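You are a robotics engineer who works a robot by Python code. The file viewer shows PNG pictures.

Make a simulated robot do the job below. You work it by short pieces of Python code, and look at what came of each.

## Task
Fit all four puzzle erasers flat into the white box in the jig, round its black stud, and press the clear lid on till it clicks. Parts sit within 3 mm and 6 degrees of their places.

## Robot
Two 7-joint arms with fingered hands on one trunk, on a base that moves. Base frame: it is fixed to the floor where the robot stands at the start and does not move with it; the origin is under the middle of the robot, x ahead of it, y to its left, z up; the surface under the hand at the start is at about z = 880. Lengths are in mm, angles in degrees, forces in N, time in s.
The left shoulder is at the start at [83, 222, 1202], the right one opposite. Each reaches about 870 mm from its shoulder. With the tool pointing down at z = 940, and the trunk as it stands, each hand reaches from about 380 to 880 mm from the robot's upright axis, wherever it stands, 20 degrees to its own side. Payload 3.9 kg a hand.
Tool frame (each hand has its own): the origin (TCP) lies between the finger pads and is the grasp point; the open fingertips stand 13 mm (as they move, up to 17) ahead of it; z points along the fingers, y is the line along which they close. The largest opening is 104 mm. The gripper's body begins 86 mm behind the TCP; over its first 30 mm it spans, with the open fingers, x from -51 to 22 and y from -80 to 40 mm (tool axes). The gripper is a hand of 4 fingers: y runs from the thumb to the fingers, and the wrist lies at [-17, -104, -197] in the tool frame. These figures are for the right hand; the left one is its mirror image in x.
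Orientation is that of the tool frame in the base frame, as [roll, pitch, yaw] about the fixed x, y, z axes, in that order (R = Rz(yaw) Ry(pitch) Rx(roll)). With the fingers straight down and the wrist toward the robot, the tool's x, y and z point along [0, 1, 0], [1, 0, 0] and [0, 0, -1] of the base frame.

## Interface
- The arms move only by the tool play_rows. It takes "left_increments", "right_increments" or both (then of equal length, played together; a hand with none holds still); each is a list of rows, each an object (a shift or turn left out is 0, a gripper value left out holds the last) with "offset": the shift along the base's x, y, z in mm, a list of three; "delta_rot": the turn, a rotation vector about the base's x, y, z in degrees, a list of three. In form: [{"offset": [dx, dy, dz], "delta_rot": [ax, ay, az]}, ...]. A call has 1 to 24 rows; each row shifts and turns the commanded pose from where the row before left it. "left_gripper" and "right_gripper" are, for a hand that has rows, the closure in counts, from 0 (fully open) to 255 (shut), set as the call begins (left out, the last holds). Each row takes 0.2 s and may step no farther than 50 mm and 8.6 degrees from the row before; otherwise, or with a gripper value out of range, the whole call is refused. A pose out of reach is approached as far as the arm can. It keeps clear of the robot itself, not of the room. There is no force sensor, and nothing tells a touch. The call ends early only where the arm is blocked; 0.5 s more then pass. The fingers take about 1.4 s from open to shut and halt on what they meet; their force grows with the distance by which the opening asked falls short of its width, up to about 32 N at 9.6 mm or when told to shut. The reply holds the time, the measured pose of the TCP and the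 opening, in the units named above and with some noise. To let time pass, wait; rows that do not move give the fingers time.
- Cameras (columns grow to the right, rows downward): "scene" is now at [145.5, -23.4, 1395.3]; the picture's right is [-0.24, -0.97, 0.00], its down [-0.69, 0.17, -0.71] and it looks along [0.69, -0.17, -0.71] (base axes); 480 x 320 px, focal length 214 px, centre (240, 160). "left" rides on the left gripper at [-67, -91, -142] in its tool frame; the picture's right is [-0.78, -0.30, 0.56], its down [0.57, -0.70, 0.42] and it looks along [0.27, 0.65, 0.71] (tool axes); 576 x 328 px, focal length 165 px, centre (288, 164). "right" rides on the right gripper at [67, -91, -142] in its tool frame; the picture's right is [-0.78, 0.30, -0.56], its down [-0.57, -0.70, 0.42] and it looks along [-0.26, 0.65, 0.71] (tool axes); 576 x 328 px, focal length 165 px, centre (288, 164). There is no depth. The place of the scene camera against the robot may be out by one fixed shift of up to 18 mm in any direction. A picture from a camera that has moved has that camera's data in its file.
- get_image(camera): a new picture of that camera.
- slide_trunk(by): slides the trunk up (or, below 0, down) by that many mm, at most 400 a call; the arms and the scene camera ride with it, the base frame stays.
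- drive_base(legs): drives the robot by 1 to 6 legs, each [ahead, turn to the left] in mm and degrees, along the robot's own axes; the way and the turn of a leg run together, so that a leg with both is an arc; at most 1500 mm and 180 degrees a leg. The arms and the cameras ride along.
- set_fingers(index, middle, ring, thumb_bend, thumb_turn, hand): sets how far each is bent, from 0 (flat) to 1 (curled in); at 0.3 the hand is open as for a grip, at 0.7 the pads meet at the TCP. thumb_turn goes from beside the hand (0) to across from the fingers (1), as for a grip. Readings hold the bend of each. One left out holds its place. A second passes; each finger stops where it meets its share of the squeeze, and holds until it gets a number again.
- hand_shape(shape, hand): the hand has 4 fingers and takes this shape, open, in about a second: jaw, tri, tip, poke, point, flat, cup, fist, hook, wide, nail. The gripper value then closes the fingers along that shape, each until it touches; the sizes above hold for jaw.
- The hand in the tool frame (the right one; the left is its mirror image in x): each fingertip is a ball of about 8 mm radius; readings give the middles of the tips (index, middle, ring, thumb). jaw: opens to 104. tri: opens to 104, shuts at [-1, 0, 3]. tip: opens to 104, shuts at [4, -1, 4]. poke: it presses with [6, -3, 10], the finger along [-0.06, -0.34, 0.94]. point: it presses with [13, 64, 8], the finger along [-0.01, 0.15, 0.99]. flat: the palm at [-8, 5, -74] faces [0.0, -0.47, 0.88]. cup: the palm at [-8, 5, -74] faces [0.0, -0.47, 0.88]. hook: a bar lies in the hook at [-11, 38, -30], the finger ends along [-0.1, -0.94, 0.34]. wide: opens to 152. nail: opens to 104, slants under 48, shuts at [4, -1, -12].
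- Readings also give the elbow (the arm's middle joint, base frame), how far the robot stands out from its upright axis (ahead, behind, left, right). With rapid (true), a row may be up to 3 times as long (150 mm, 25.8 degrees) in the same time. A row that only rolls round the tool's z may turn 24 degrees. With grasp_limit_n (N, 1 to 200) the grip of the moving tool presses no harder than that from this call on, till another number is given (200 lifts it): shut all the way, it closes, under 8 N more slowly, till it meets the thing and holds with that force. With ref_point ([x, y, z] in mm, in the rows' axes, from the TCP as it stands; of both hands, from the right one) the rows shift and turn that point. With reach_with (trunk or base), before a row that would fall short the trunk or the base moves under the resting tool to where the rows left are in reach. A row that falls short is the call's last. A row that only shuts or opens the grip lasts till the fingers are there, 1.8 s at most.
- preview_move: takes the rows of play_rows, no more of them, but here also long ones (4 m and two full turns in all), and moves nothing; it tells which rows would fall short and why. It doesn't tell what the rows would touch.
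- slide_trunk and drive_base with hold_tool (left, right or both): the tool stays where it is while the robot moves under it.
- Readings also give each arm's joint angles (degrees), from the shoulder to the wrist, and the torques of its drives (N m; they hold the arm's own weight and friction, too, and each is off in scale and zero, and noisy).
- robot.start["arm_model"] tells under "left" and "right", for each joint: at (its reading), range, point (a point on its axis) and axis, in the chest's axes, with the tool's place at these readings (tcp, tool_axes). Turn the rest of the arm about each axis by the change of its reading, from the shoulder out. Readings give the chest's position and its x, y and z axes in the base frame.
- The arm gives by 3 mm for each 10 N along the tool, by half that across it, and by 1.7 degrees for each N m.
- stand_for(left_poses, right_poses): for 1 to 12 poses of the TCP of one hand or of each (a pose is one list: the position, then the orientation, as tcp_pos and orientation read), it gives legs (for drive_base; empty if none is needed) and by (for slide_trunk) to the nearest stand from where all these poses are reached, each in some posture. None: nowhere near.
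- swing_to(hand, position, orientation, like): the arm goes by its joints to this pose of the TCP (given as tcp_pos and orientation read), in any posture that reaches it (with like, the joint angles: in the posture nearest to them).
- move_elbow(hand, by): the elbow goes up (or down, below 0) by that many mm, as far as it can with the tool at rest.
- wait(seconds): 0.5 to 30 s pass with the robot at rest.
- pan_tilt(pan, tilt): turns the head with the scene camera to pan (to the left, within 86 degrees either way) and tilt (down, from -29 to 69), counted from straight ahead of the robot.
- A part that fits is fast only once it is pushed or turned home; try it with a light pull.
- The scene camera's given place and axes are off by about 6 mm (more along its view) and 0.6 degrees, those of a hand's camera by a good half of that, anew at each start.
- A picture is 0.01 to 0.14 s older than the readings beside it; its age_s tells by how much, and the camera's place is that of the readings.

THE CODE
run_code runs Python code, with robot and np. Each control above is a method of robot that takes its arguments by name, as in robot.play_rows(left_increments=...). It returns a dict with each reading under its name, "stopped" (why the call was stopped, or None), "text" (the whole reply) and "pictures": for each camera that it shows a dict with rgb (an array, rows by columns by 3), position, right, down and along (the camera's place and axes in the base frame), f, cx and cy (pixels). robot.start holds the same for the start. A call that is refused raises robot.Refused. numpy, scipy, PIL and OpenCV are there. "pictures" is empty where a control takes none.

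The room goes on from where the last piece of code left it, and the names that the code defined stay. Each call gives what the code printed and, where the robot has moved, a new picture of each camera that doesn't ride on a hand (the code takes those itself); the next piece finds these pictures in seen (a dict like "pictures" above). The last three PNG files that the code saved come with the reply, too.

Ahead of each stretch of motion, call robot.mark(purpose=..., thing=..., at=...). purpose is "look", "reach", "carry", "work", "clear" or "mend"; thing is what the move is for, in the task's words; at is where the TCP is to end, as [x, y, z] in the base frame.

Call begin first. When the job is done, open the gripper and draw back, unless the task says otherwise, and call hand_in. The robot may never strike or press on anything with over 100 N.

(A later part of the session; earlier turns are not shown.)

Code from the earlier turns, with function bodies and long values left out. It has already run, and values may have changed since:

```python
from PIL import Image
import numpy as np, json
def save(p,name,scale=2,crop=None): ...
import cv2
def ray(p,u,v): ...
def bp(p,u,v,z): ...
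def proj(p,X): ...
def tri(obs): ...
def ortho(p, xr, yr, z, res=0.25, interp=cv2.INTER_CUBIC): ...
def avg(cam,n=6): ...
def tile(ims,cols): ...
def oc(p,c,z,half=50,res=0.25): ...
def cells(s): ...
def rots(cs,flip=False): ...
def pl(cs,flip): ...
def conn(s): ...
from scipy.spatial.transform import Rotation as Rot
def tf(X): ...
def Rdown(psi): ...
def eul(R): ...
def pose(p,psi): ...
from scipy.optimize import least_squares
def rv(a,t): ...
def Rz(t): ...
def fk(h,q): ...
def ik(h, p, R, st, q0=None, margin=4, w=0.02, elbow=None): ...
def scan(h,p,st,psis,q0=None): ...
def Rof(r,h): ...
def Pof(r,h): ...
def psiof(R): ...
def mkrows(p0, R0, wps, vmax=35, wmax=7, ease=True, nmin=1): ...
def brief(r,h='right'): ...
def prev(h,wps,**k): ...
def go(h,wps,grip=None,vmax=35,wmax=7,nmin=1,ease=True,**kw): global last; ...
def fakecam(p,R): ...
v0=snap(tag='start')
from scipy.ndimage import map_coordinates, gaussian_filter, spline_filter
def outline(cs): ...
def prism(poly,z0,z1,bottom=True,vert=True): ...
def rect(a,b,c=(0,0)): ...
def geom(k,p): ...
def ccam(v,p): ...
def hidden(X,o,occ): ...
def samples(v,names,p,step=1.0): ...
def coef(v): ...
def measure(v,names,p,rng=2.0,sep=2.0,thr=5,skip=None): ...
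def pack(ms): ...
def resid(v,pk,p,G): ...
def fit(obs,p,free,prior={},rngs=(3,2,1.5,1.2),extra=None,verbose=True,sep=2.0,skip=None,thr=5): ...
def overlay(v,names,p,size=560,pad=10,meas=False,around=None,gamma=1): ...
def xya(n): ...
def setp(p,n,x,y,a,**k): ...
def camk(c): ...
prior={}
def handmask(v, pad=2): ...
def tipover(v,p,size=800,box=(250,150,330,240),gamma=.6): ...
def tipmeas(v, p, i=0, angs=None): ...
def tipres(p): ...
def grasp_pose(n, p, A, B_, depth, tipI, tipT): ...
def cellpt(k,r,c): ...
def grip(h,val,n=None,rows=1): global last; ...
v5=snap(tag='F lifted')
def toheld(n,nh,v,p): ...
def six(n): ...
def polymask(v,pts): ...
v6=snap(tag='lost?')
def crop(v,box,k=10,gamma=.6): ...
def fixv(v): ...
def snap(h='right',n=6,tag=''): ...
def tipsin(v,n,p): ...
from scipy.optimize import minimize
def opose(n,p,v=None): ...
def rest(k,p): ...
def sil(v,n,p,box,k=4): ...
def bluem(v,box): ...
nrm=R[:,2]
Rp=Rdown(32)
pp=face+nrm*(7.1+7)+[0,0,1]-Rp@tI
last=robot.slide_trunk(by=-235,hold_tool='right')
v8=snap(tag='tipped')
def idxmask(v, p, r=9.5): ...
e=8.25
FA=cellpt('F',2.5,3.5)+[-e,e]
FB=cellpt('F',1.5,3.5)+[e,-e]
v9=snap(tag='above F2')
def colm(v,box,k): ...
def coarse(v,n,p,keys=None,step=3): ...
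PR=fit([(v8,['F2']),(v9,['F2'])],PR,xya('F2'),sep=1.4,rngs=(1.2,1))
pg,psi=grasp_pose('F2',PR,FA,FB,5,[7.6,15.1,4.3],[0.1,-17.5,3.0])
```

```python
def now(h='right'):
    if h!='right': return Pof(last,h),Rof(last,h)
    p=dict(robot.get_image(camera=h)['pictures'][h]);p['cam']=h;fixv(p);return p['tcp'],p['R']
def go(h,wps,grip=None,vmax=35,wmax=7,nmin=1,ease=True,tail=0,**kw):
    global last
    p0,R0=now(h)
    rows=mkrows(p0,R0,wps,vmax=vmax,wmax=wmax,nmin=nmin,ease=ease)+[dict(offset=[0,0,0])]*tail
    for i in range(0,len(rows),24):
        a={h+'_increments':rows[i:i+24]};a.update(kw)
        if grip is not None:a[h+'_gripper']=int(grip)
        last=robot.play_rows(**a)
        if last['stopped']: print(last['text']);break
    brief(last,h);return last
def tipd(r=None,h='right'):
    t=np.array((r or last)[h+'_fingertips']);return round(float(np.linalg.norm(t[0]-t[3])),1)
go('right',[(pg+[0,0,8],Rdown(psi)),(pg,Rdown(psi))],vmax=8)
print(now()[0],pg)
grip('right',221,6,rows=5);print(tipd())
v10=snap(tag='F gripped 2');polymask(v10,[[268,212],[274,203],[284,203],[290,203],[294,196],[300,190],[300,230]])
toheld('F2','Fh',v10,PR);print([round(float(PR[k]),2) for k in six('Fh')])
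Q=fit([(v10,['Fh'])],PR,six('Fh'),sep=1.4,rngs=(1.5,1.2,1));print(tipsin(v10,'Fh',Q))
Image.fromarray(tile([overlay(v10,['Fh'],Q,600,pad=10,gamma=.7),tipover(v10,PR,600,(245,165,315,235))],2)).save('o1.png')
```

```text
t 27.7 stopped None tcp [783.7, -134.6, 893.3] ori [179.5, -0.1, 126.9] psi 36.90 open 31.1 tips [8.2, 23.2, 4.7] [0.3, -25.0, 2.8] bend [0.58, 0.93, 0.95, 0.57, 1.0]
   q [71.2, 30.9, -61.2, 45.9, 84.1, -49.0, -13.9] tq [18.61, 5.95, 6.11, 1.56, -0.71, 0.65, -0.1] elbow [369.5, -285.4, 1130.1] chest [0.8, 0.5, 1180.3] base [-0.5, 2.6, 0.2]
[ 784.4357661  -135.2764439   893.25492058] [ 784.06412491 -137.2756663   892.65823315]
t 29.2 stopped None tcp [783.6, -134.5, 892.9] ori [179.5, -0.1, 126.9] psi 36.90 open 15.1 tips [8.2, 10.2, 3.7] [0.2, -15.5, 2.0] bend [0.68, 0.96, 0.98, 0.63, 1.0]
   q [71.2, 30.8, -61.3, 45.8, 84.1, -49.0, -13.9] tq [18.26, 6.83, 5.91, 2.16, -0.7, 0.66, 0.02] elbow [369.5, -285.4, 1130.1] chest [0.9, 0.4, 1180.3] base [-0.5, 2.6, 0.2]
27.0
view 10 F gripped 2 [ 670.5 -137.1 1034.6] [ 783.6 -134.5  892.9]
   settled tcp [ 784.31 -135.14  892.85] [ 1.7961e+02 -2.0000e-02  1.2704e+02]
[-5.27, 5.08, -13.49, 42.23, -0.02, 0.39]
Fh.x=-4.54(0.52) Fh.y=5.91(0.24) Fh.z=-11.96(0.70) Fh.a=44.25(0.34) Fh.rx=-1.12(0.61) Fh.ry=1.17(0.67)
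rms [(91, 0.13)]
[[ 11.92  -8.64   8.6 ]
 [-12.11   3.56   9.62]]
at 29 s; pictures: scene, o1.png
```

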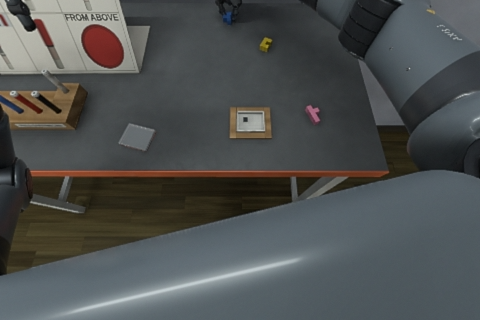

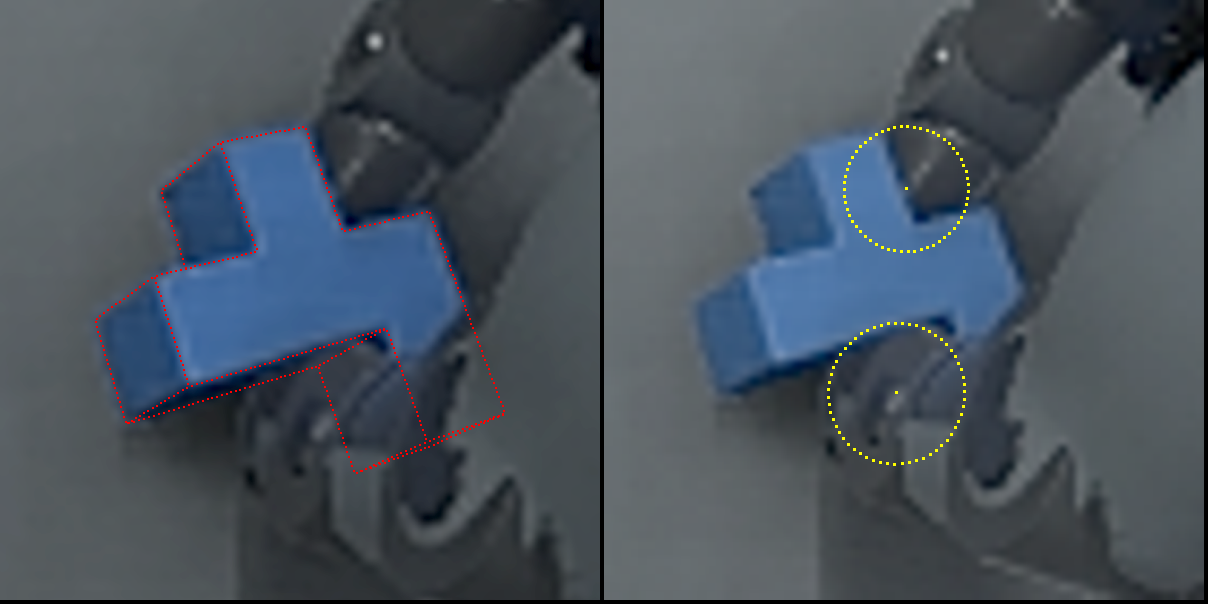

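```python
for i in range(2):
    last=robot.wait(seconds=0.8);brief(last);print(tipd(),last['right_fingertips'])
print(now()[0])
```

```text
t 30.0 stopped None tcp [783.7, -134.6, 893.0] ori [179.5, -0.1, 126.9] psi 36.90 open 14.3 tips [8.1, 11.7, 3.9] [0.7, -17.2, 2.0] bend [0.67, 0.98, 1.0, 0.63, 1.0]
   q [71.1, 30.9, -61.3, 45.9, 84.1, -49.0, -13.9] tq [18.71, 6.42, 5.42, 1.87, -0.7, 0.56, 0.0] elbow [369.5, -285.4, 1130.1] chest [0.9, 0.5, 1180.3] base [-0.5, 2.6, 0.2]
29.9 [[8.1, 11.7, 3.9], [-11.2, -2.9, -53.6], [-30.0, -6.2, -61.3], [0.7, -17.2, 2.0]]
t 30.8 stopped None tcp [783.7, -134.8, 893.3] ori [179.5, 0.0, 126.9] psi 36.90 open 13.5 tips [8.1, 11.7, 3.9] [0.3, -16.5, 3.0] bend [0.67, 0.95, 0.97, 0.64, 1.0]
   q [71.2, 30.8, -61.3, 45.8, 84.1, -49.0, -13.9] tq [18.33, 5.34, 6.06, 2.0, -0.65, 0.61, -0.01] elbow [369.5, -285.4, 1130.1] chest [0.8, 0.5, 1180.3] base [-0.5, 2.6, 0.2]
29.3 [[8.1, 11.7, 3.9], [-11.1, -3.0, -49.9], [-30.0, -7.2, -57.6], [0.3, -16.5, 3.0]]
[ 784.40841695 -135.44160202  893.25031679]
at 31 s; pictures: scene
```

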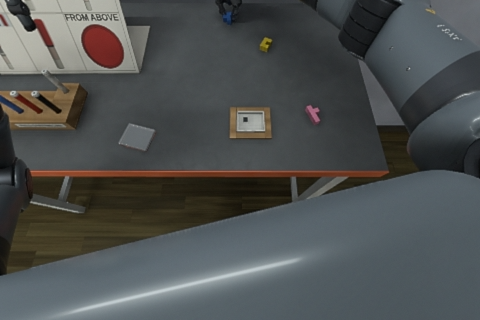

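```python
def fstate():
    t=np.array(last['right_fingertips']);print(last['t'],'open',last['right_opening'],'d',tipd(),t[0],t[3],'mid',t[1],last['right_bend'],last['right_tcp_pos'])
grip('right',242,12,rows=4);fstate()
for i in range(4):
    last=robot.wait(seconds=0.5);fstate()
v11=snap(tag='F gripped 3');polymask(v11,[[268,212],[274,203],[284,203],[290,203],[294,196],[300,190],[300,230]])
Q=fit([(v11,['Fh'])],Q,six('Fh'),sep=1.4,rngs=(1.5,1.2,1));print(tipsin(v11,'Fh',Q))
Image.fromarray(tile([overlay(v11,['Fh'],Q,600,pad=10,gamma=.7),tipover(v11,PR,600,(245,165,315,235))],2)).save('o1.png')
```

```text
t 32.0 stopped None tcp [783.6, -134.5, 892.8] ori [179.5, -0.1, 126.9] psi 36.90 open 12.9 tips [8.3, 9.9, 4.0] [-0.5, -14.1, 2.0] bend [0.69, 1.0, 1.0, 0.64, 1.0]
   q [71.1, 30.9, -61.3, 45.9, 84.1, -49.0, -13.9] tq [18.6, 7.22, 6.01, 1.63, -0.81, 0.67, -0.01] elbow [369.5, -285.4, 1130.1] chest [0.9, 0.5, 1180.3] base [-0.5, 2.6, 0.2]
32.0 open 12.9 d 25.6 [8.3 9.9 4. ] [ -0.5 -14.1   2. ] mid [-11.1  -3.9 -55.9] [0.69, 1.0, 1.0, 0.64, 1.0] [783.6, -134.5, 892.8]
32.5 open 12.3 d 25.8 [8.3 9.9 4. ] [ -0.9 -14.1   2.2] mid [-10.8  -1.8 -56.8] [0.69, 1.0, 1.0, 0.64, 1.0] [783.7, -134.6, 892.8]
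33.0 open 12.5 d 25.8 [8.3 9.9 4. ] [ -0.9 -14.1   2.2] mid [-10.8  -1.8 -56.8] [0.69, 1.0, 1.0, 0.64, 1.0] [783.7, -134.6, 892.9]
33.5 open 12.5 d 25.8 [8.3 9.9 4. ] [ -0.9 -14.1   2.2] mid [-10.8  -1.8 -56.8] [0.69, 1.0, 1.0, 0.64, 1.0] [783.7, -134.5, 892.8]
34.0 open 12.5 d 26.2 [8.3 9.9 4. ] [  0.9 -15.1   1.9] mid [-10.8  -1.8 -56.8] [0.69, 1.0, 1.0, 0.64, 1.0] [783.7, -134.7, 892.9]
view 11 F gripped 3 [ 670.6 -137.3 1034.6] [ 783.7 -134.7  892.9]
   settled tcp [ 784.45 -135.35  892.88] [ 1.7960e+02 -1.0000e-02  1.2704e+02]
Fh.x=-4.73(0.52) Fh.y=5.92(0.24) Fh.z=-11.36(0.70) Fh.a=45.04(0.35) Fh.rx=-1.14(0.58) Fh.ry=1.51(0.67)
rms [(92, 0.13)]
[[ 11.77  -8.64   7.79]
 [-11.19   3.83   9.08]]
at 34 s; pictures: scene, o1.png
```

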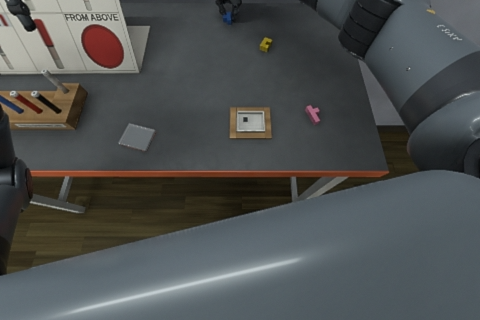

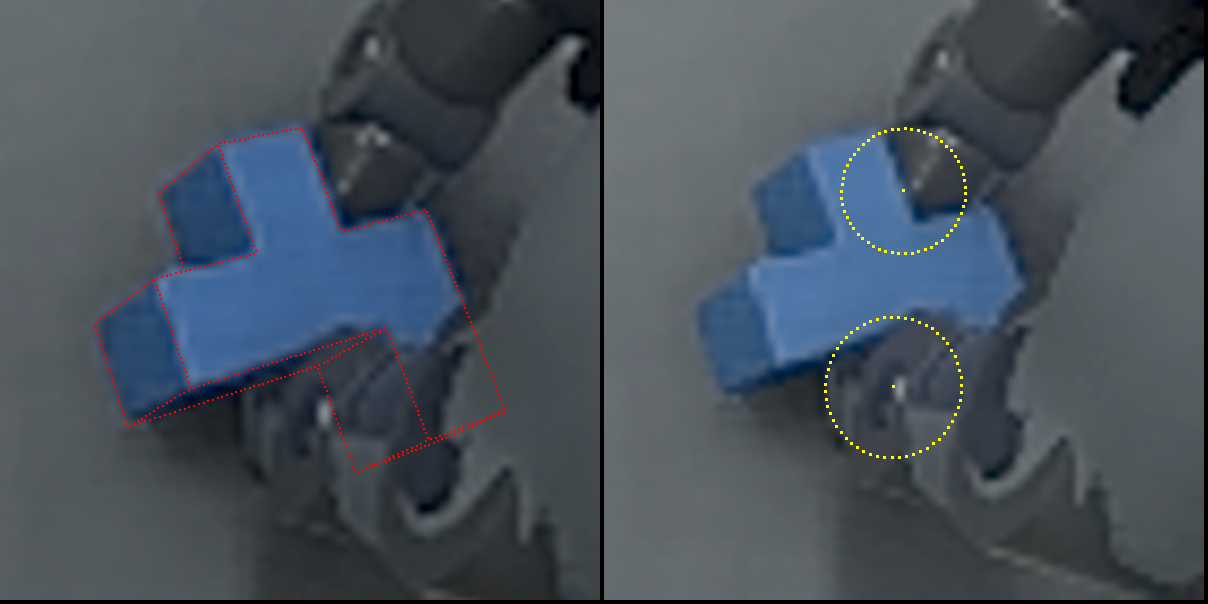

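```python
robot.mark(purpose='carry',thing='blue puzzle eraser',at=[385,-115,897])
p0,R0=now()
go('right',[(p0+[0,0,9],R0),(p0+[-25,2,13],Rdown(33))],vmax=7);fstate()
HM=[[268,212],[274,203],[284,203],[290,203],[294,196],[300,190],[300,230]]
v12=snap(tag='F lifted 2');polymask(v12,HM)
Q=fit([(v12,['Fh'])],Q,six('Fh'),sep=1.4,rngs=(1.5,1.2,1));print(tipsin(v12,'Fh',Q))
Image.fromarray(tile([crop(v,(250,160,310,230)) for v in (v11,v12,v5)],3)).save('o1.png')
```

```text
t 35.7 stopped None tcp [758.4, -133.8, 905.1] ori [180.0, -0.1, 123.0] psi 33.00 open 12.5 tips [8.3, 9.9, 4.0] [0.9, -15.1, 1.9] bend [0.69, 1.0, 1.0, 0.64, 1.0]
   q [68.5, 40.0, -64.8, 64.1, 76.9, -48.3, 3.6] tq [18.29, 6.19, 7.95, 1.24, -0.91, 0.65, -0.07] elbow [353.7, -327.5, 1134.4] chest [-0.1, -0.3, 1182.3] base [-0.5, 2.6, 0.2]
35.7 open 12.5 d 26.2 [8.3 9.9 4. ] [  0.9 -15.1   1.9] mid [-10.8  -1.8 -56.8] [0.69, 1.0, 1.0, 0.64, 1.0] [758.4, -133.8, 905.1]
view 12 F lifted 2 [ 645.8 -127.7 1046.7] [ 758.4 -133.8  905.1]
   settled tcp [ 758.43 -134.49  904.16] [-1.7989e+02 -2.0000e-02  1.2297e+02]
Fh.x=-3.92(0.63) Fh.y=5.70(0.30) Fh.z=-12.54(0.83) Fh.a=44.52(0.37) Fh.rx=-1.02(0.65) Fh.ry=0.73(0.78)
rms [(90, 0.14)]
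[[ 11.5   -7.87   8.76]
 [-11.56   4.38  10.41]]
at 36 s; pictures: scene, o1.png
```

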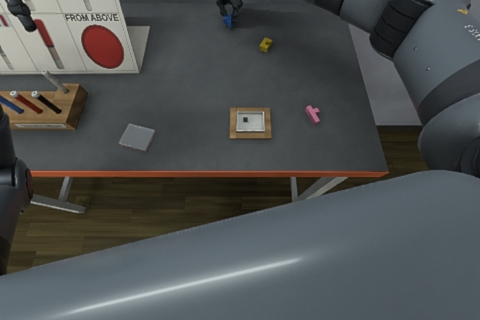

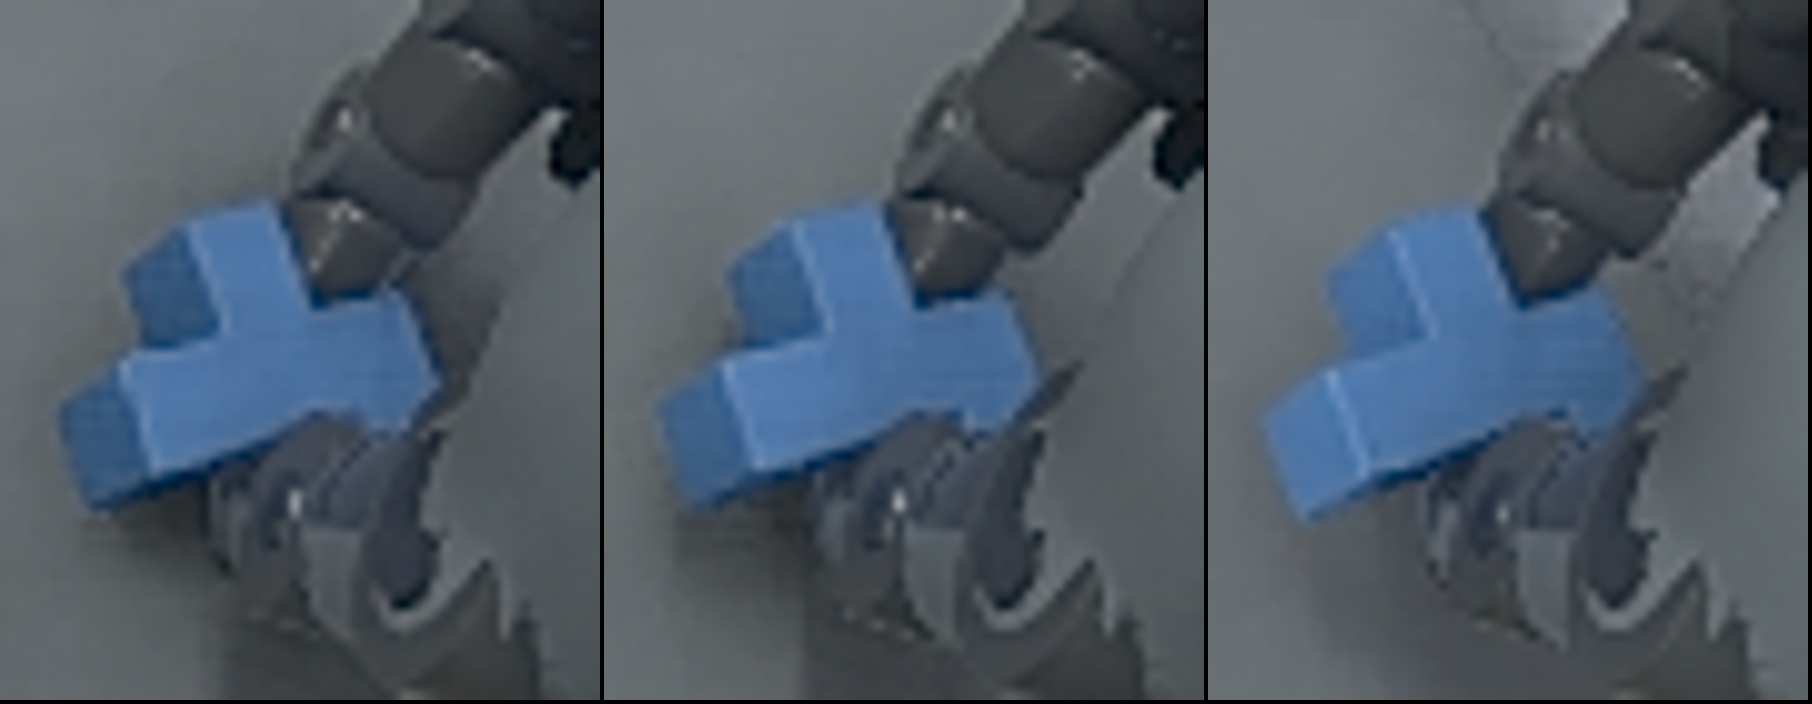

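```python
go('right',[((560,-120,912),Rdown(-22))],vmax=28,wmax=6);fstate()
if last['right_opening']>8:
    last=robot.slide_trunk(by=235,hold_tool='right');brief(last);fstate()
v13=snap(tag='F carried');polymask(v13,HM)
Q=fit([(v13,['Fh'])],Q,six('Fh'),sep=1.4,rngs=(1.5,1.2,1))
Image.fromarray(tile([crop(v,(250,160,310,230)) for v in (v12,v13)],3)).save('o1.png')
```

```text
t 38.6 stopped None tcp [561.5, -120.0, 913.0] ori [179.8, -0.3, 67.7] psi -22.30 open 12.5 tips [8.3, 9.9, 4.0] [0.9, -15.1, 1.9] bend [0.69, 1.0, 1.0, 0.64, 1.0]
   q [53.3, 53.7, -66.8, 120.0, 31.9, -91.5, 97.9] tq [12.44, 4.66, 8.92, 3.08, -1.49, -0.07, 0.0] elbow [294.2, -404.5, 1103.0] chest [-1.0, 0.6, 1183.9] base [-0.5, 2.6, 0.2]
38.6 open 12.5 d 26.2 [8.3 9.9 4. ] [  0.9 -15.1   1.9] mid [-10.8  -1.8 -56.8] [0.69, 1.0, 1.0, 0.64, 1.0] [561.5, -120.0, 913.0]
t 42.5 stopped None tcp [560.9, -118.5, 911.3] ori [179.8, -0.2, 67.7] psi -22.30 open 12.5 tips [8.3, 9.9, 4.0] [0.9, -15.1, 1.9] bend [0.69, 1.0, 1.0, 0.64, 1.0]
   q [42.3, 38.7, -83.8, 89.3, 11.4, -68.0, 108.1] tq [12.74, 4.0, 7.56, 3.81, -1.36, -0.22, -0.08] elbow [275.9, -356.5, 1248.5] chest [0.0, -0.6, 1416.4] base [-0.5, 2.6, 0.2]
42.5 open 12.5 d 26.2 [8.3 9.9 4. ] [  0.9 -15.1   1.9] mid [-10.8  -1.8 -56.8] [0.69, 1.0, 1.0, 0.64, 1.0] [560.9, -118.5, 911.3]
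view 13 F carried [ 502.4  -23.1 1053.1] [ 560.9 -118.5  911.3]
   settled tcp [ 561.64 -119.44  910.77] [ 1.7989e+02 -1.4000e-01  6.7720e+01]
Fh.x=-4.33(0.60) Fh.y=5.54(0.26) Fh.z=-12.14(0.81) Fh.a=44.78(0.37) Fh.rx=-1.21(0.77) Fh.ry=1.27(0.85)
rms [(90, 0.16)]
at 43 s; pictures: scene, o1.png
```

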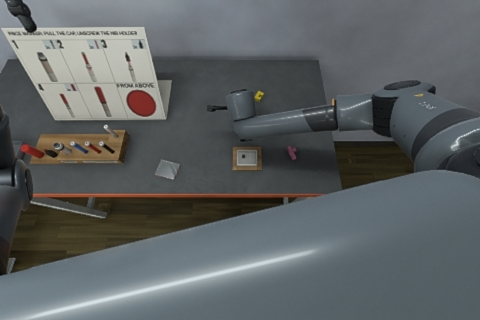

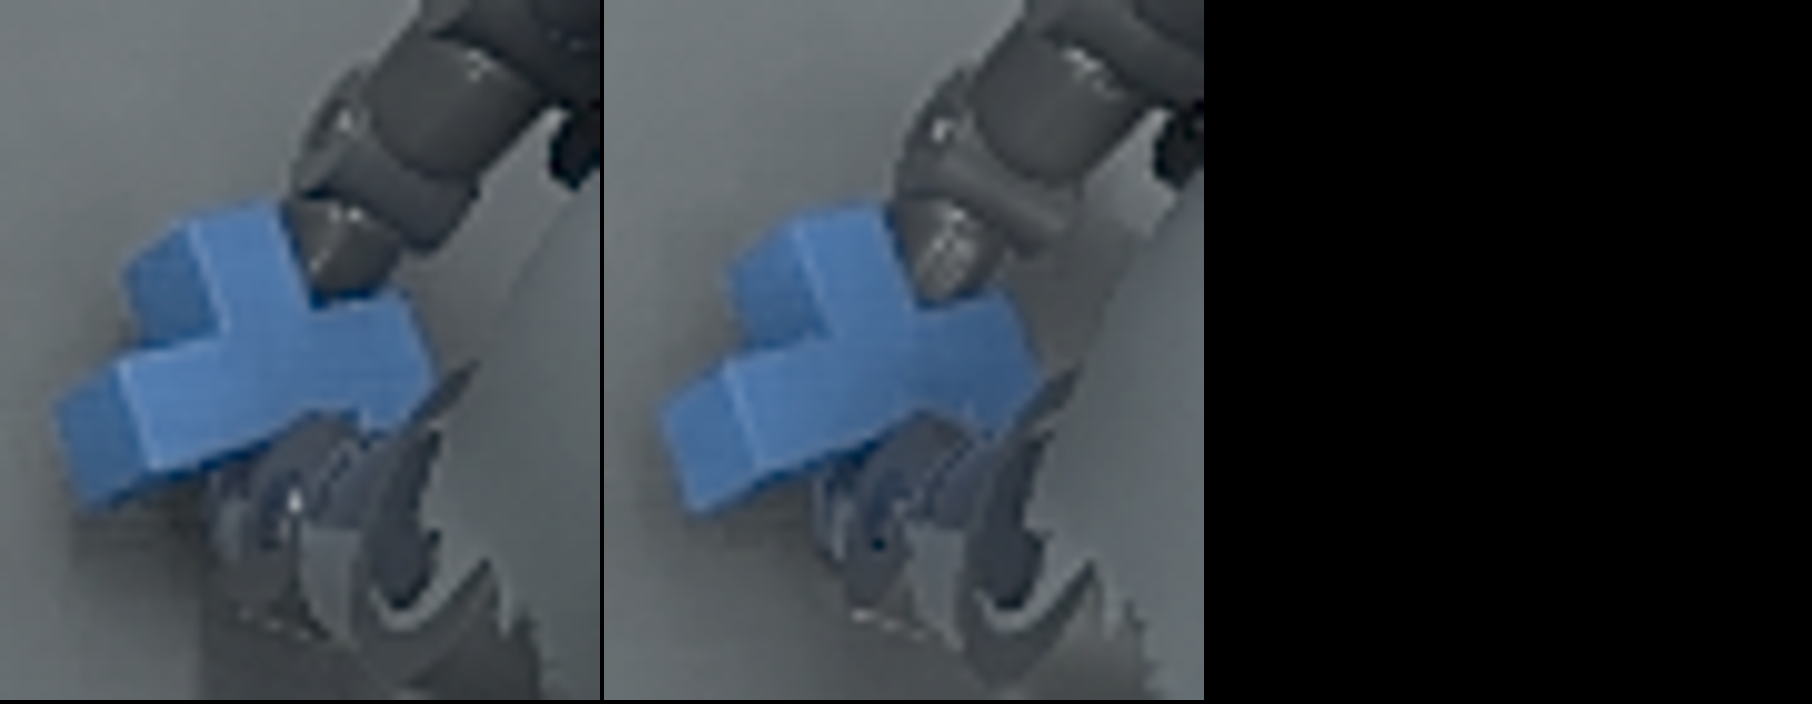

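```python
PR.update({k:Q[k] for k in six('Fh')})
go('right',[((470,-122,940),Rdown(-40)),((405,-124,950),Rdown(-52))],vmax=28,wmax=6);fstate()
v14=snap(tag='over box');polymask(v14,HM);save(v14,'c.png',2)
Image.fromarray(tile([overlay(v14,['B0','Fh'],PR,900,pad=8,gamma=.8)],1)).save('o1.png')
```

```text
t 44.5 stopped None tcp [402.1, -123.4, 953.2] ori [-180.0, 0.1, 38.0] psi -52.00 open 12.5 tips [8.3, 9.9, 4.0] [0.9, -15.1, 1.9] bend [0.69, 1.0, 1.0, 0.64, 1.0]
   q [27.4, 39.9, -79.8, 114.6, 6.9, -105.4, 133.5] tq [7.94, 1.06, 5.12, 5.23, -1.31, -0.51, -0.05] elbow [212.0, -375.8, 1210.1] chest [0.0, -0.3, 1416.7] base [-0.5, 2.6, 0.2]
44.5 open 12.5 d 26.2 [8.3 9.9 4. ] [  0.9 -15.1   1.9] mid [-10.8  -1.8 -56.8] [0.69, 1.0, 1.0, 0.64, 1.0] [402.1, -123.4, 953.2]
view 14 over box [ 402.1  -11.4 1093.3] [ 402.1 -123.4  953.2]
   settled tcp [ 405.01 -124.28  950.82] [-1.7984e+02  1.0000e-01  3.8060e+01]
at 45 s; pictures: scene, c.png, o1.png
```

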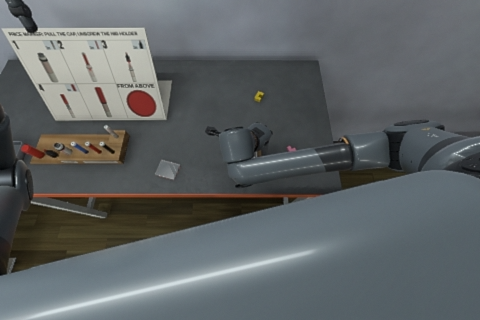

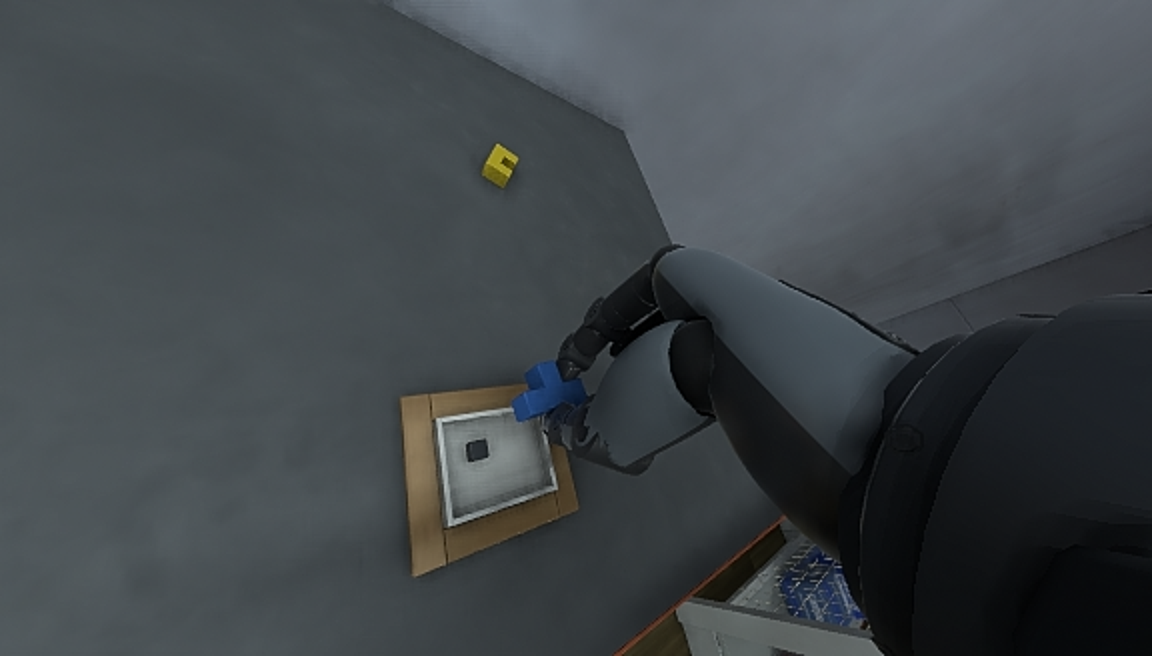

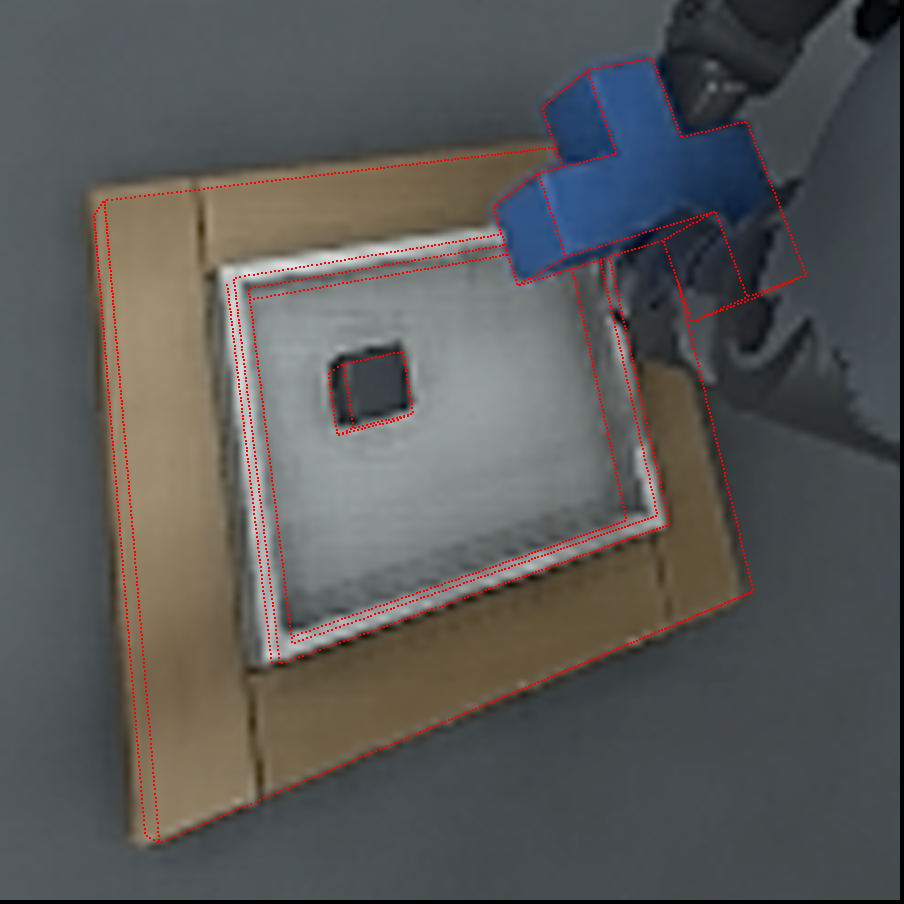

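```python
PR.update({'B0.x':391,'B0.y':-103.3,'B0.a':-13.5,'ja':44,'jb':50.5,'hj':6})
bk=xya('B0')+['gap','wall','hw','hj','hs','stud','ja','jb']
prior.update(gap=(.3,1),wall=(2,.7),hw=(13,5),hj=(8,5),hs=(10,5),stud=(5,2),ja=(44,5),jb=(50,5),hf=(2,1))
def skipB(n,i): return n[0]=='B' and i in (1,3,5,7)   # inner floor edges are soft
ob=[(v14,['B0','Fh']),(v0,['B0'])]
PB=fit(ob,PR,xya('B0')+['ja','jb'],prior,sep=1.3,rngs=(3,2),skip=skipB)
PB=fit(ob,PB,bk,prior,sep=1.3,rngs=(2,1.5,1.2,1),skip=skipB)
Image.fromarray(tile([overlay(v14,['B0','Fh'],PB,800,pad=8,gamma=.8,meas=True),overlay(v0,['B0'],PB,800,pad=3,gamma=.8,meas=True)],2)).save('o1.png')
Image.fromarray(tile([crop(v14,(205,190,295,280),9,.8),crop(v0,(0,255,105,328),8,.8)],2)).save('o2.png')
```

```text
B0.x=390.59(0.03) B0.y=-103.71(0.04) B0.a=-13.70(0.06) ja=44.42(0.04) jb=49.93(0.06)
rms [(495, 0.41), (294, 0.47)]
B0.x=390.52(0.03) B0.y=-104.57(0.03) B0.a=-13.53(0.04) gap=0.08(0.04) wall=2.75(0.04) hw=13.58(0.10) hj=2.12(0.20) hs=9.77(0.33) stud=5.81(0.07) ja=45.22(0.05) jb=51.86(0.09)
rms [(505, 0.24), (402, 0.22)]
at 45 s; pictures: o1.png, o2.png
```

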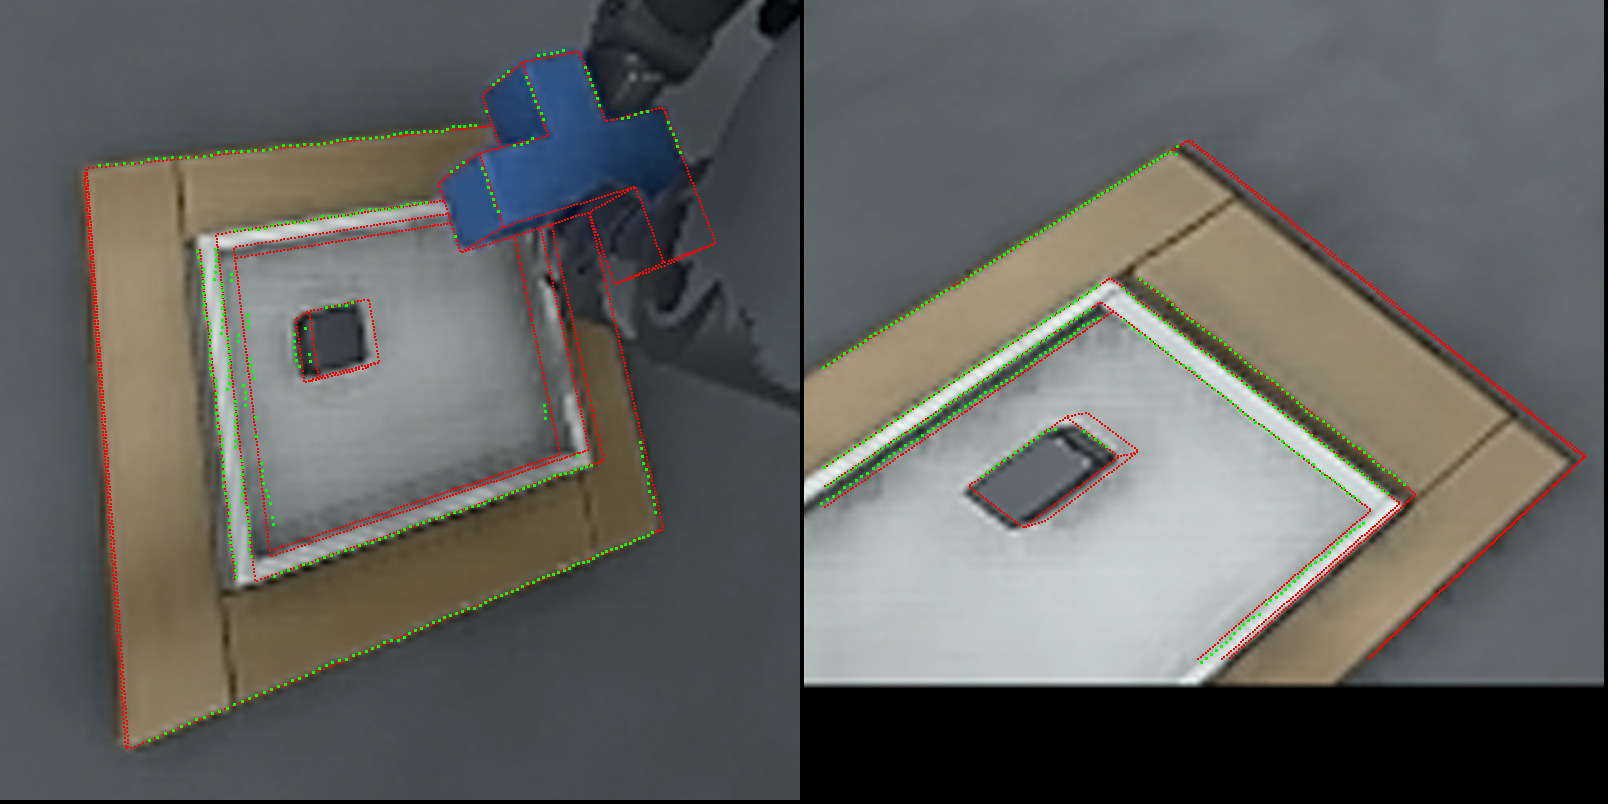

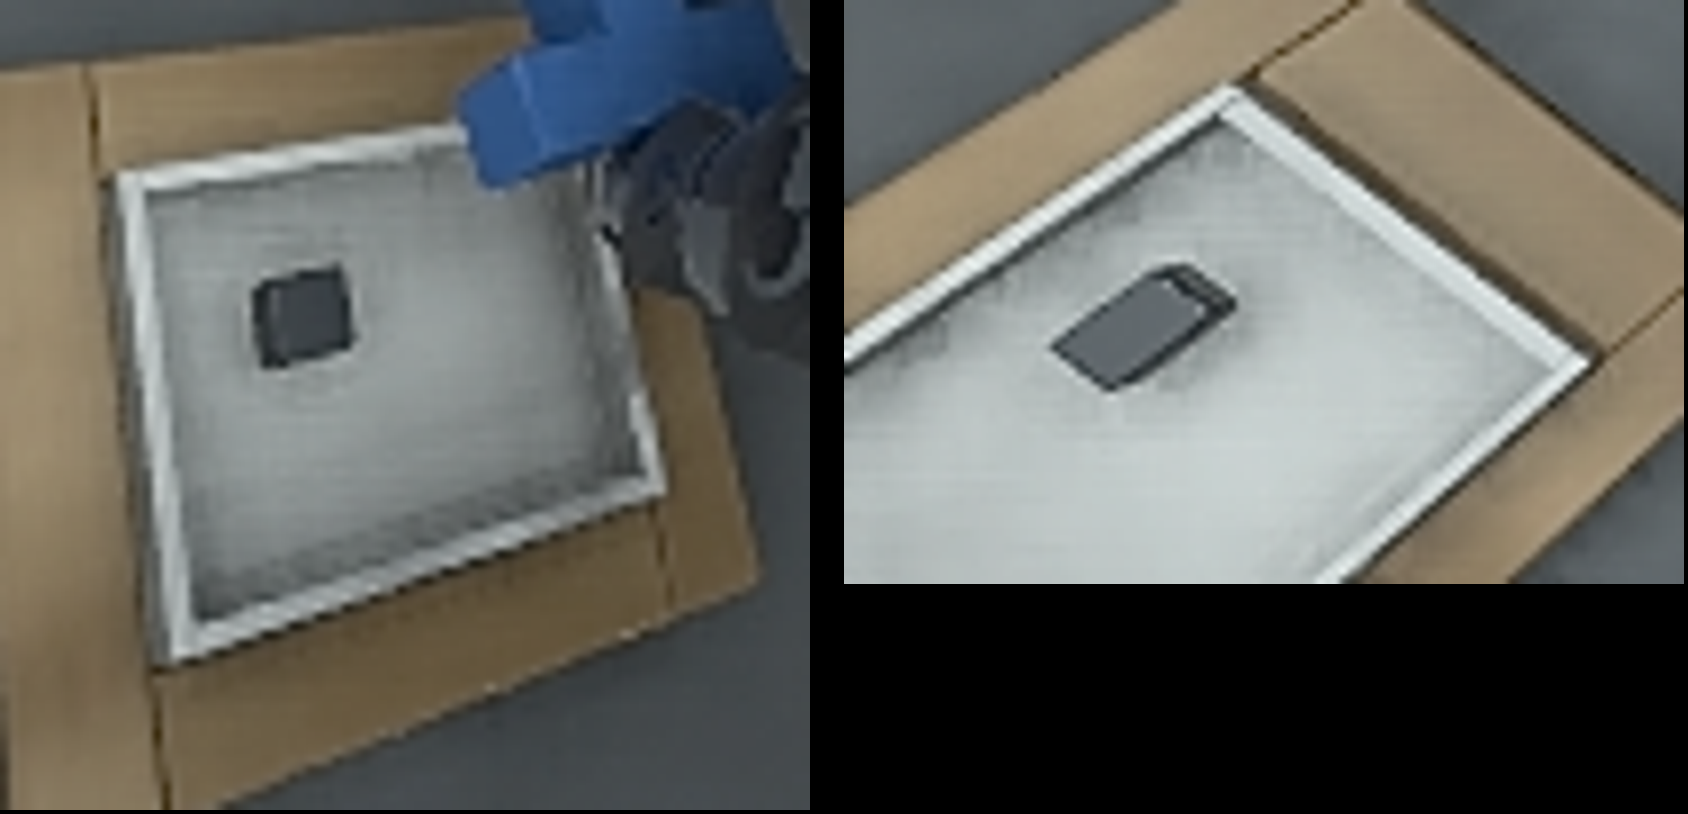

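```python
_geom=geom
def geom(k,p):
    if k!='B': return _geom(k,p)
    sg,bx=_geom(k,p);pit=p['pitch'];a,b=2*pit+p['gap'],2.5*pit+p['gap'];w=p['wall'];sc=np.array([.5,1])*pit;s=p['stud']
    T=lambda poly,z:prism(poly,0,z,False,False)
    segs=T(rect(a,b),p['hw'])+T(rect(a+w,b+w),p['hw'])+T(rect(p['ja'],p['jb']),p['hj'])+T(rect(s,s,sc),p['hs'])+T(rect(s,s,sc),p['hf'])
    return np.array(segs,float),bx
OUTN=np.array([[1,0,0],[0,1,0],[-1,0,0],[0,-1,0]],float)
_measure=measure
def measure(v,names,p,rng=2.0,sep=2.0,thr=5,skip=None):
    out=_measure(v,names,p,rng,sep,thr,lambda n,i:n[0]=='B' or (skip and skip(n,i)))
    sm=[s for s in samples(v,names,p) if s[0][0]=='B']
    if not sm:return out
    c=ccam(v,p);R,t=opose(sm[0][0],p,v);sg=geom('B',p)[0];mask=v.get('mask');ts=np.arange(-rng-.5,rng+.51,0.1);tt=ts[5:-5]
    oth=[s[3] for s in samples(v,names,p) if s[0][0]!='B'];oth=np.array(oth) if oth else np.full((1,2),-99.)
    for n,i,s,q,d in sm:
        grp,side=divmod(i,4);L=np.linalg.norm(sg[i,1]-sg[i,0])
        if min(s,1-s)*L<(2 if grp>=3 else 3.5) or (skip and skip(n,i)):continue
        if mask is not None and mask[int(q[1]),int(q[0])]:continue
        if np.linalg.norm(oth-q,axis=1).min()<(3 if grp!=1 else 1.8):continue
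        X=t+R@(sg[i,0]+s*(sg[i,1]-sg[i,0]));on=R@OUTN[side];facing=(c['position']-X)@on>0
        if grp==3 and facing:continue
        N=np.array([-d[1],d[0]]);sgn=np.sign((proj(c,X+on)[0]-q)@N)*[1,-1,-1,1,1][grp]
        wv=np.array([1.5,0,-1.5]) if grp==2 else np.array([.45,.6,.7])
        pts=q+ts[None,:,None]*N+np.array([-.7,0,.7])[:,None,None]*d
        pr=sum(wv[k]*map_coordinates(coef(v)[k],[pts[...,1]-.5,pts[...,0]-.5],order=3,prefilter=False,mode='nearest').mean(0) for k in range(3) if wv[k])
        g=(pr[10:]-pr[:-10])*sgn;j=g.argmax()
        if j<1 or j>len(tt)-2 or g[j]<12:continue
        out.append((n,i,s,q+N*(tt[j]+0.05*(g[j-1]-g[j+1])/(g[j-1]-2*g[j]+g[j+1]-1e-9)),N,min(g[j],30)*(.6 if grp==2 else 1)))
    return out
PB=dict(PR);PB.update({'B0.x':390.6,'B0.y':-103.7,'B0.a':-13.7,'ja':44.4,'jb':50.5,'hj':6})
PB=fit(ob,PB,xya('B0')+['ja','jb','gap'],prior,sep=1.3,rngs=(3,2))
PB=fit(ob,PB,bk,prior,sep=1.3,rngs=(2,1.5,1.2))
Image.fromarray(tile([overlay(v14,['B0','Fh'],PB,800,pad=8,gamma=.8,meas=True),overlay(v0,['B0'],PB,800,pad=3,gamma=.8,meas=True)],2)).save('o1.png')
```

```text
B0.x=390.40(0.03) B0.y=-104.67(0.04) B0.a=-13.55(0.07) ja=44.54(0.05) jb=51.24(0.07) gap=0.69(0.03)
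rms [(436, 0.62), (480, 0.39)]
B0.x=390.50(0.03) B0.y=-105.23(0.04) B0.a=-13.36(0.06) gap=0.22(0.03) wall=2.67(0.04) hw=15.25(0.14) hj=7.58(0.27) hs=19.90(0.69) stud=4.27(0.14) ja=44.41(0.05) jb=51.10(0.09)
rms [(419, 0.23), (478, 0.12)]
at 45 s; pictures: o1.png
```

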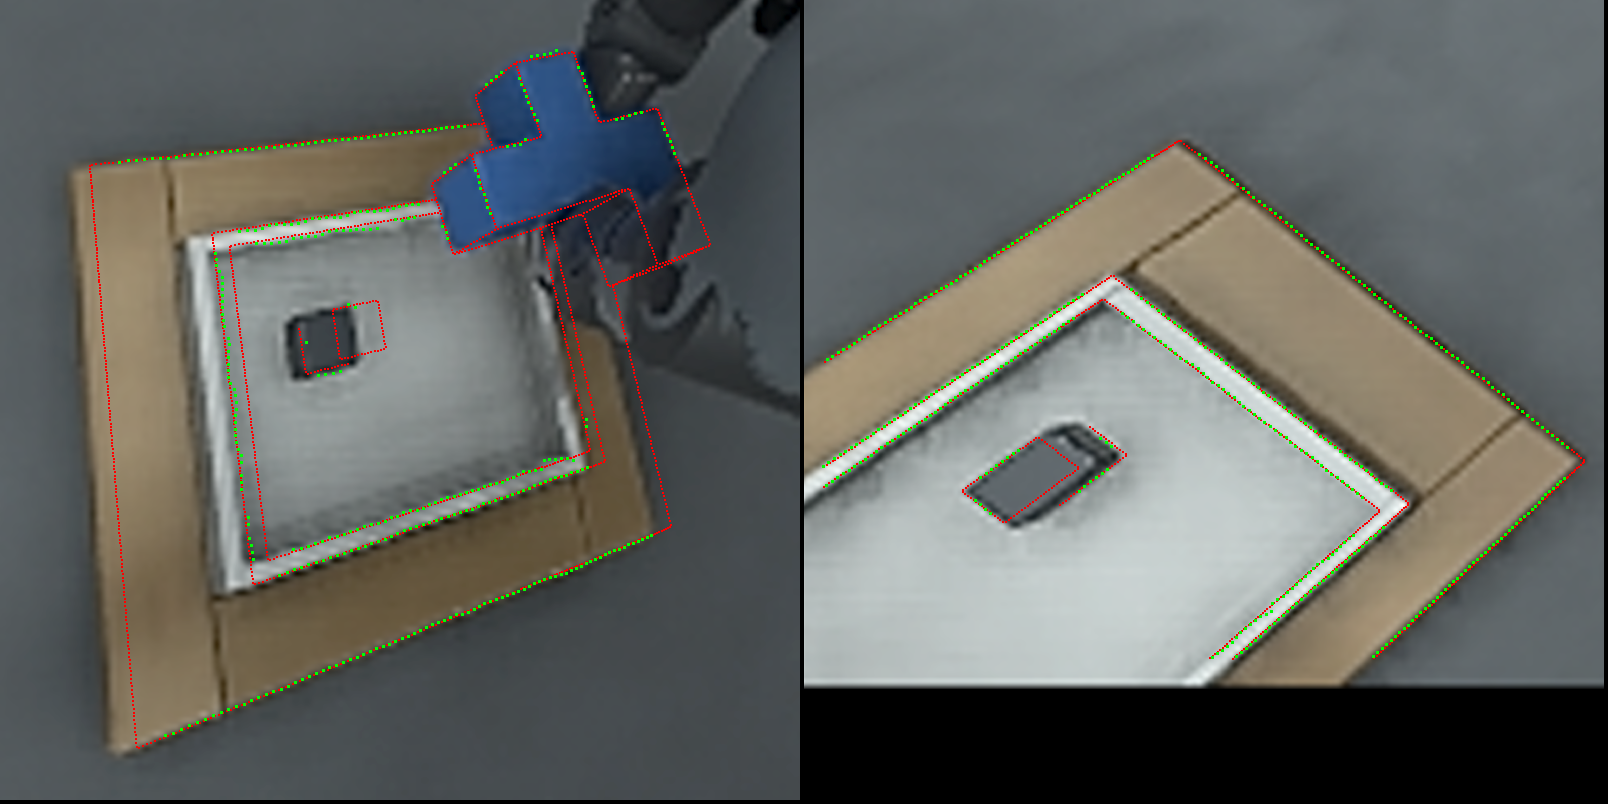

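```python
def solve(obs,pks,p,free,prior={},extra=None,verbose=True,jit=None):
    # joint solve on fixed edge matches; jit: sigma (mm, deg) of each view's own pose error
    p=dict(p);free=list(free);prior=dict(prior)
    if jit:
        for i,(v,nm) in enumerate(obs):
            for j in range(6):
                k='v%d.%d'%(id(v),j);free.append(k);prior[k]=(0,jit[0] if j<3 else jit[1])
    for k in free:p.setdefault(k,0.)
    def vv(v,q):
        if not jit:return v
        d=[q['v%d.%d'%(id(v),j)] for j in range(6)];M=Rot.from_rotvec(d[3:],degrees=True).as_matrix();w=dict(v)
        for k in ('right','down','along'):w[k]=M@v[k]
        w['position']=v['position']+d[:3]
        if 'R' in v:w['R']=M@v['R'];w['tcp']=w['position']+M@(v['tcp']-v['position'])
        return w
    def f(x):
        q=dict(p);q.update(zip(free,x));G={}
        r_=np.concatenate([resid(vv(v,q),pk,q,G) for (v,nm),pk in zip(obs,pks)])/0.35
        r_=np.sign(r_)*np.sqrt(2*(np.sqrt(1+r_**2)-1))*0.6
        e=[r_,[(q[k]-m)/s for k,(m,s) in prior.items() if k in free]]
        if extra:e.append(extra(q))
        return np.concatenate(e)
    x0=np.array([p[k] for k in free],float)
    s=least_squares(lambda d:f(x0+d-1),np.ones(len(x0)),diff_step=1e-4,max_nfev=25);p.update(zip(free,x0+s.x-1))
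    if verbose:
        sd=np.sqrt(np.diag(np.linalg.pinv(s.jac.T@s.jac)))
        print(' '.join('%s=%.2f(%.2f)'%(k,p[k],e) for k,e in zip(free,sd) if not k.startswith('v')))
        print('rms',[(len(x),round(float(np.sqrt(np.mean(x**2))),2)) for x in [resid(vv(v,p),pk,p,{}) for (v,nm),pk in zip(obs,pks)] if len(x)],'cost',round(s.cost,1))
        if jit:print('jit',[np.round([p['v%d.%d'%(id(v),j)] for j in range(6)],2).tolist() for v,nm in obs])
    return p
P14=dict(PB);P14.update(hs=11,stud=5.3,hw=13,hj=6);P14['B0.y']+=3;P14['B0.x']+=.5
P14=fit([(v14,['B0','Fh'])],P14,xya('B0')+['ja','jb'],prior,sep=1.3,rngs=(3,2,1.5))
P14=fit([(v14,['B0','Fh'])],P14,xya('B0')+['gap','wall','hs','stud','ja','jb','hj'],prior,sep=1.3,rngs=(1.5,1.2))
P0=dict(P14);P0.update({'B0.x':389.5,'B0.y':-105})
P0=fit([(v0,['B0'])],P0,xya('B0'),prior,sep=1.3,rngs=(3,2))
P0=fit([(v0,['B0'])],P0,xya('B0')+['gap','wall','hs','stud','ja','jb','hj'],prior,sep=1.3,rngs=(1.5,1.2))
Image.fromarray(tile([overlay(v14,['B0','Fh'],P14,800,pad=8,gamma=.8,meas=True),overlay(v0,['B0'],P0,800,pad=3,gamma=.8,meas=True)],2)).save('o1.png')
```

```text
B0.x=391.18(0.03) B0.y=-101.95(0.04) B0.a=-13.50(0.07) ja=44.62(0.07) jb=51.00(0.08)
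rms [(594, 0.22)]
B0.x=391.19(0.03) B0.y=-101.97(0.06) B0.a=-13.49(0.08) gap=0.20(0.05) wall=2.77(0.06) hs=13.75(0.77) stud=5.16(0.17) ja=44.57(0.12) jb=51.06(0.10) hj=6.30(0.48)
rms [(590, 0.2)]
B0.x=390.21(0.03) B0.y=-104.65(0.04) B0.a=-13.47(0.07)
rms [(482, 0.21)]
B0.x=389.89(0.04) B0.y=-104.73(0.03) B0.a=-13.45(0.07) gap=0.52(0.04) wall=2.70(0.04) hs=15.88(0.60) stud=4.68(0.10) ja=45.10(0.10) jb=51.13(0.11) hj=6.93(0.50)
rms [(482, 0.08)]
at 45 s; pictures: o1.png
```

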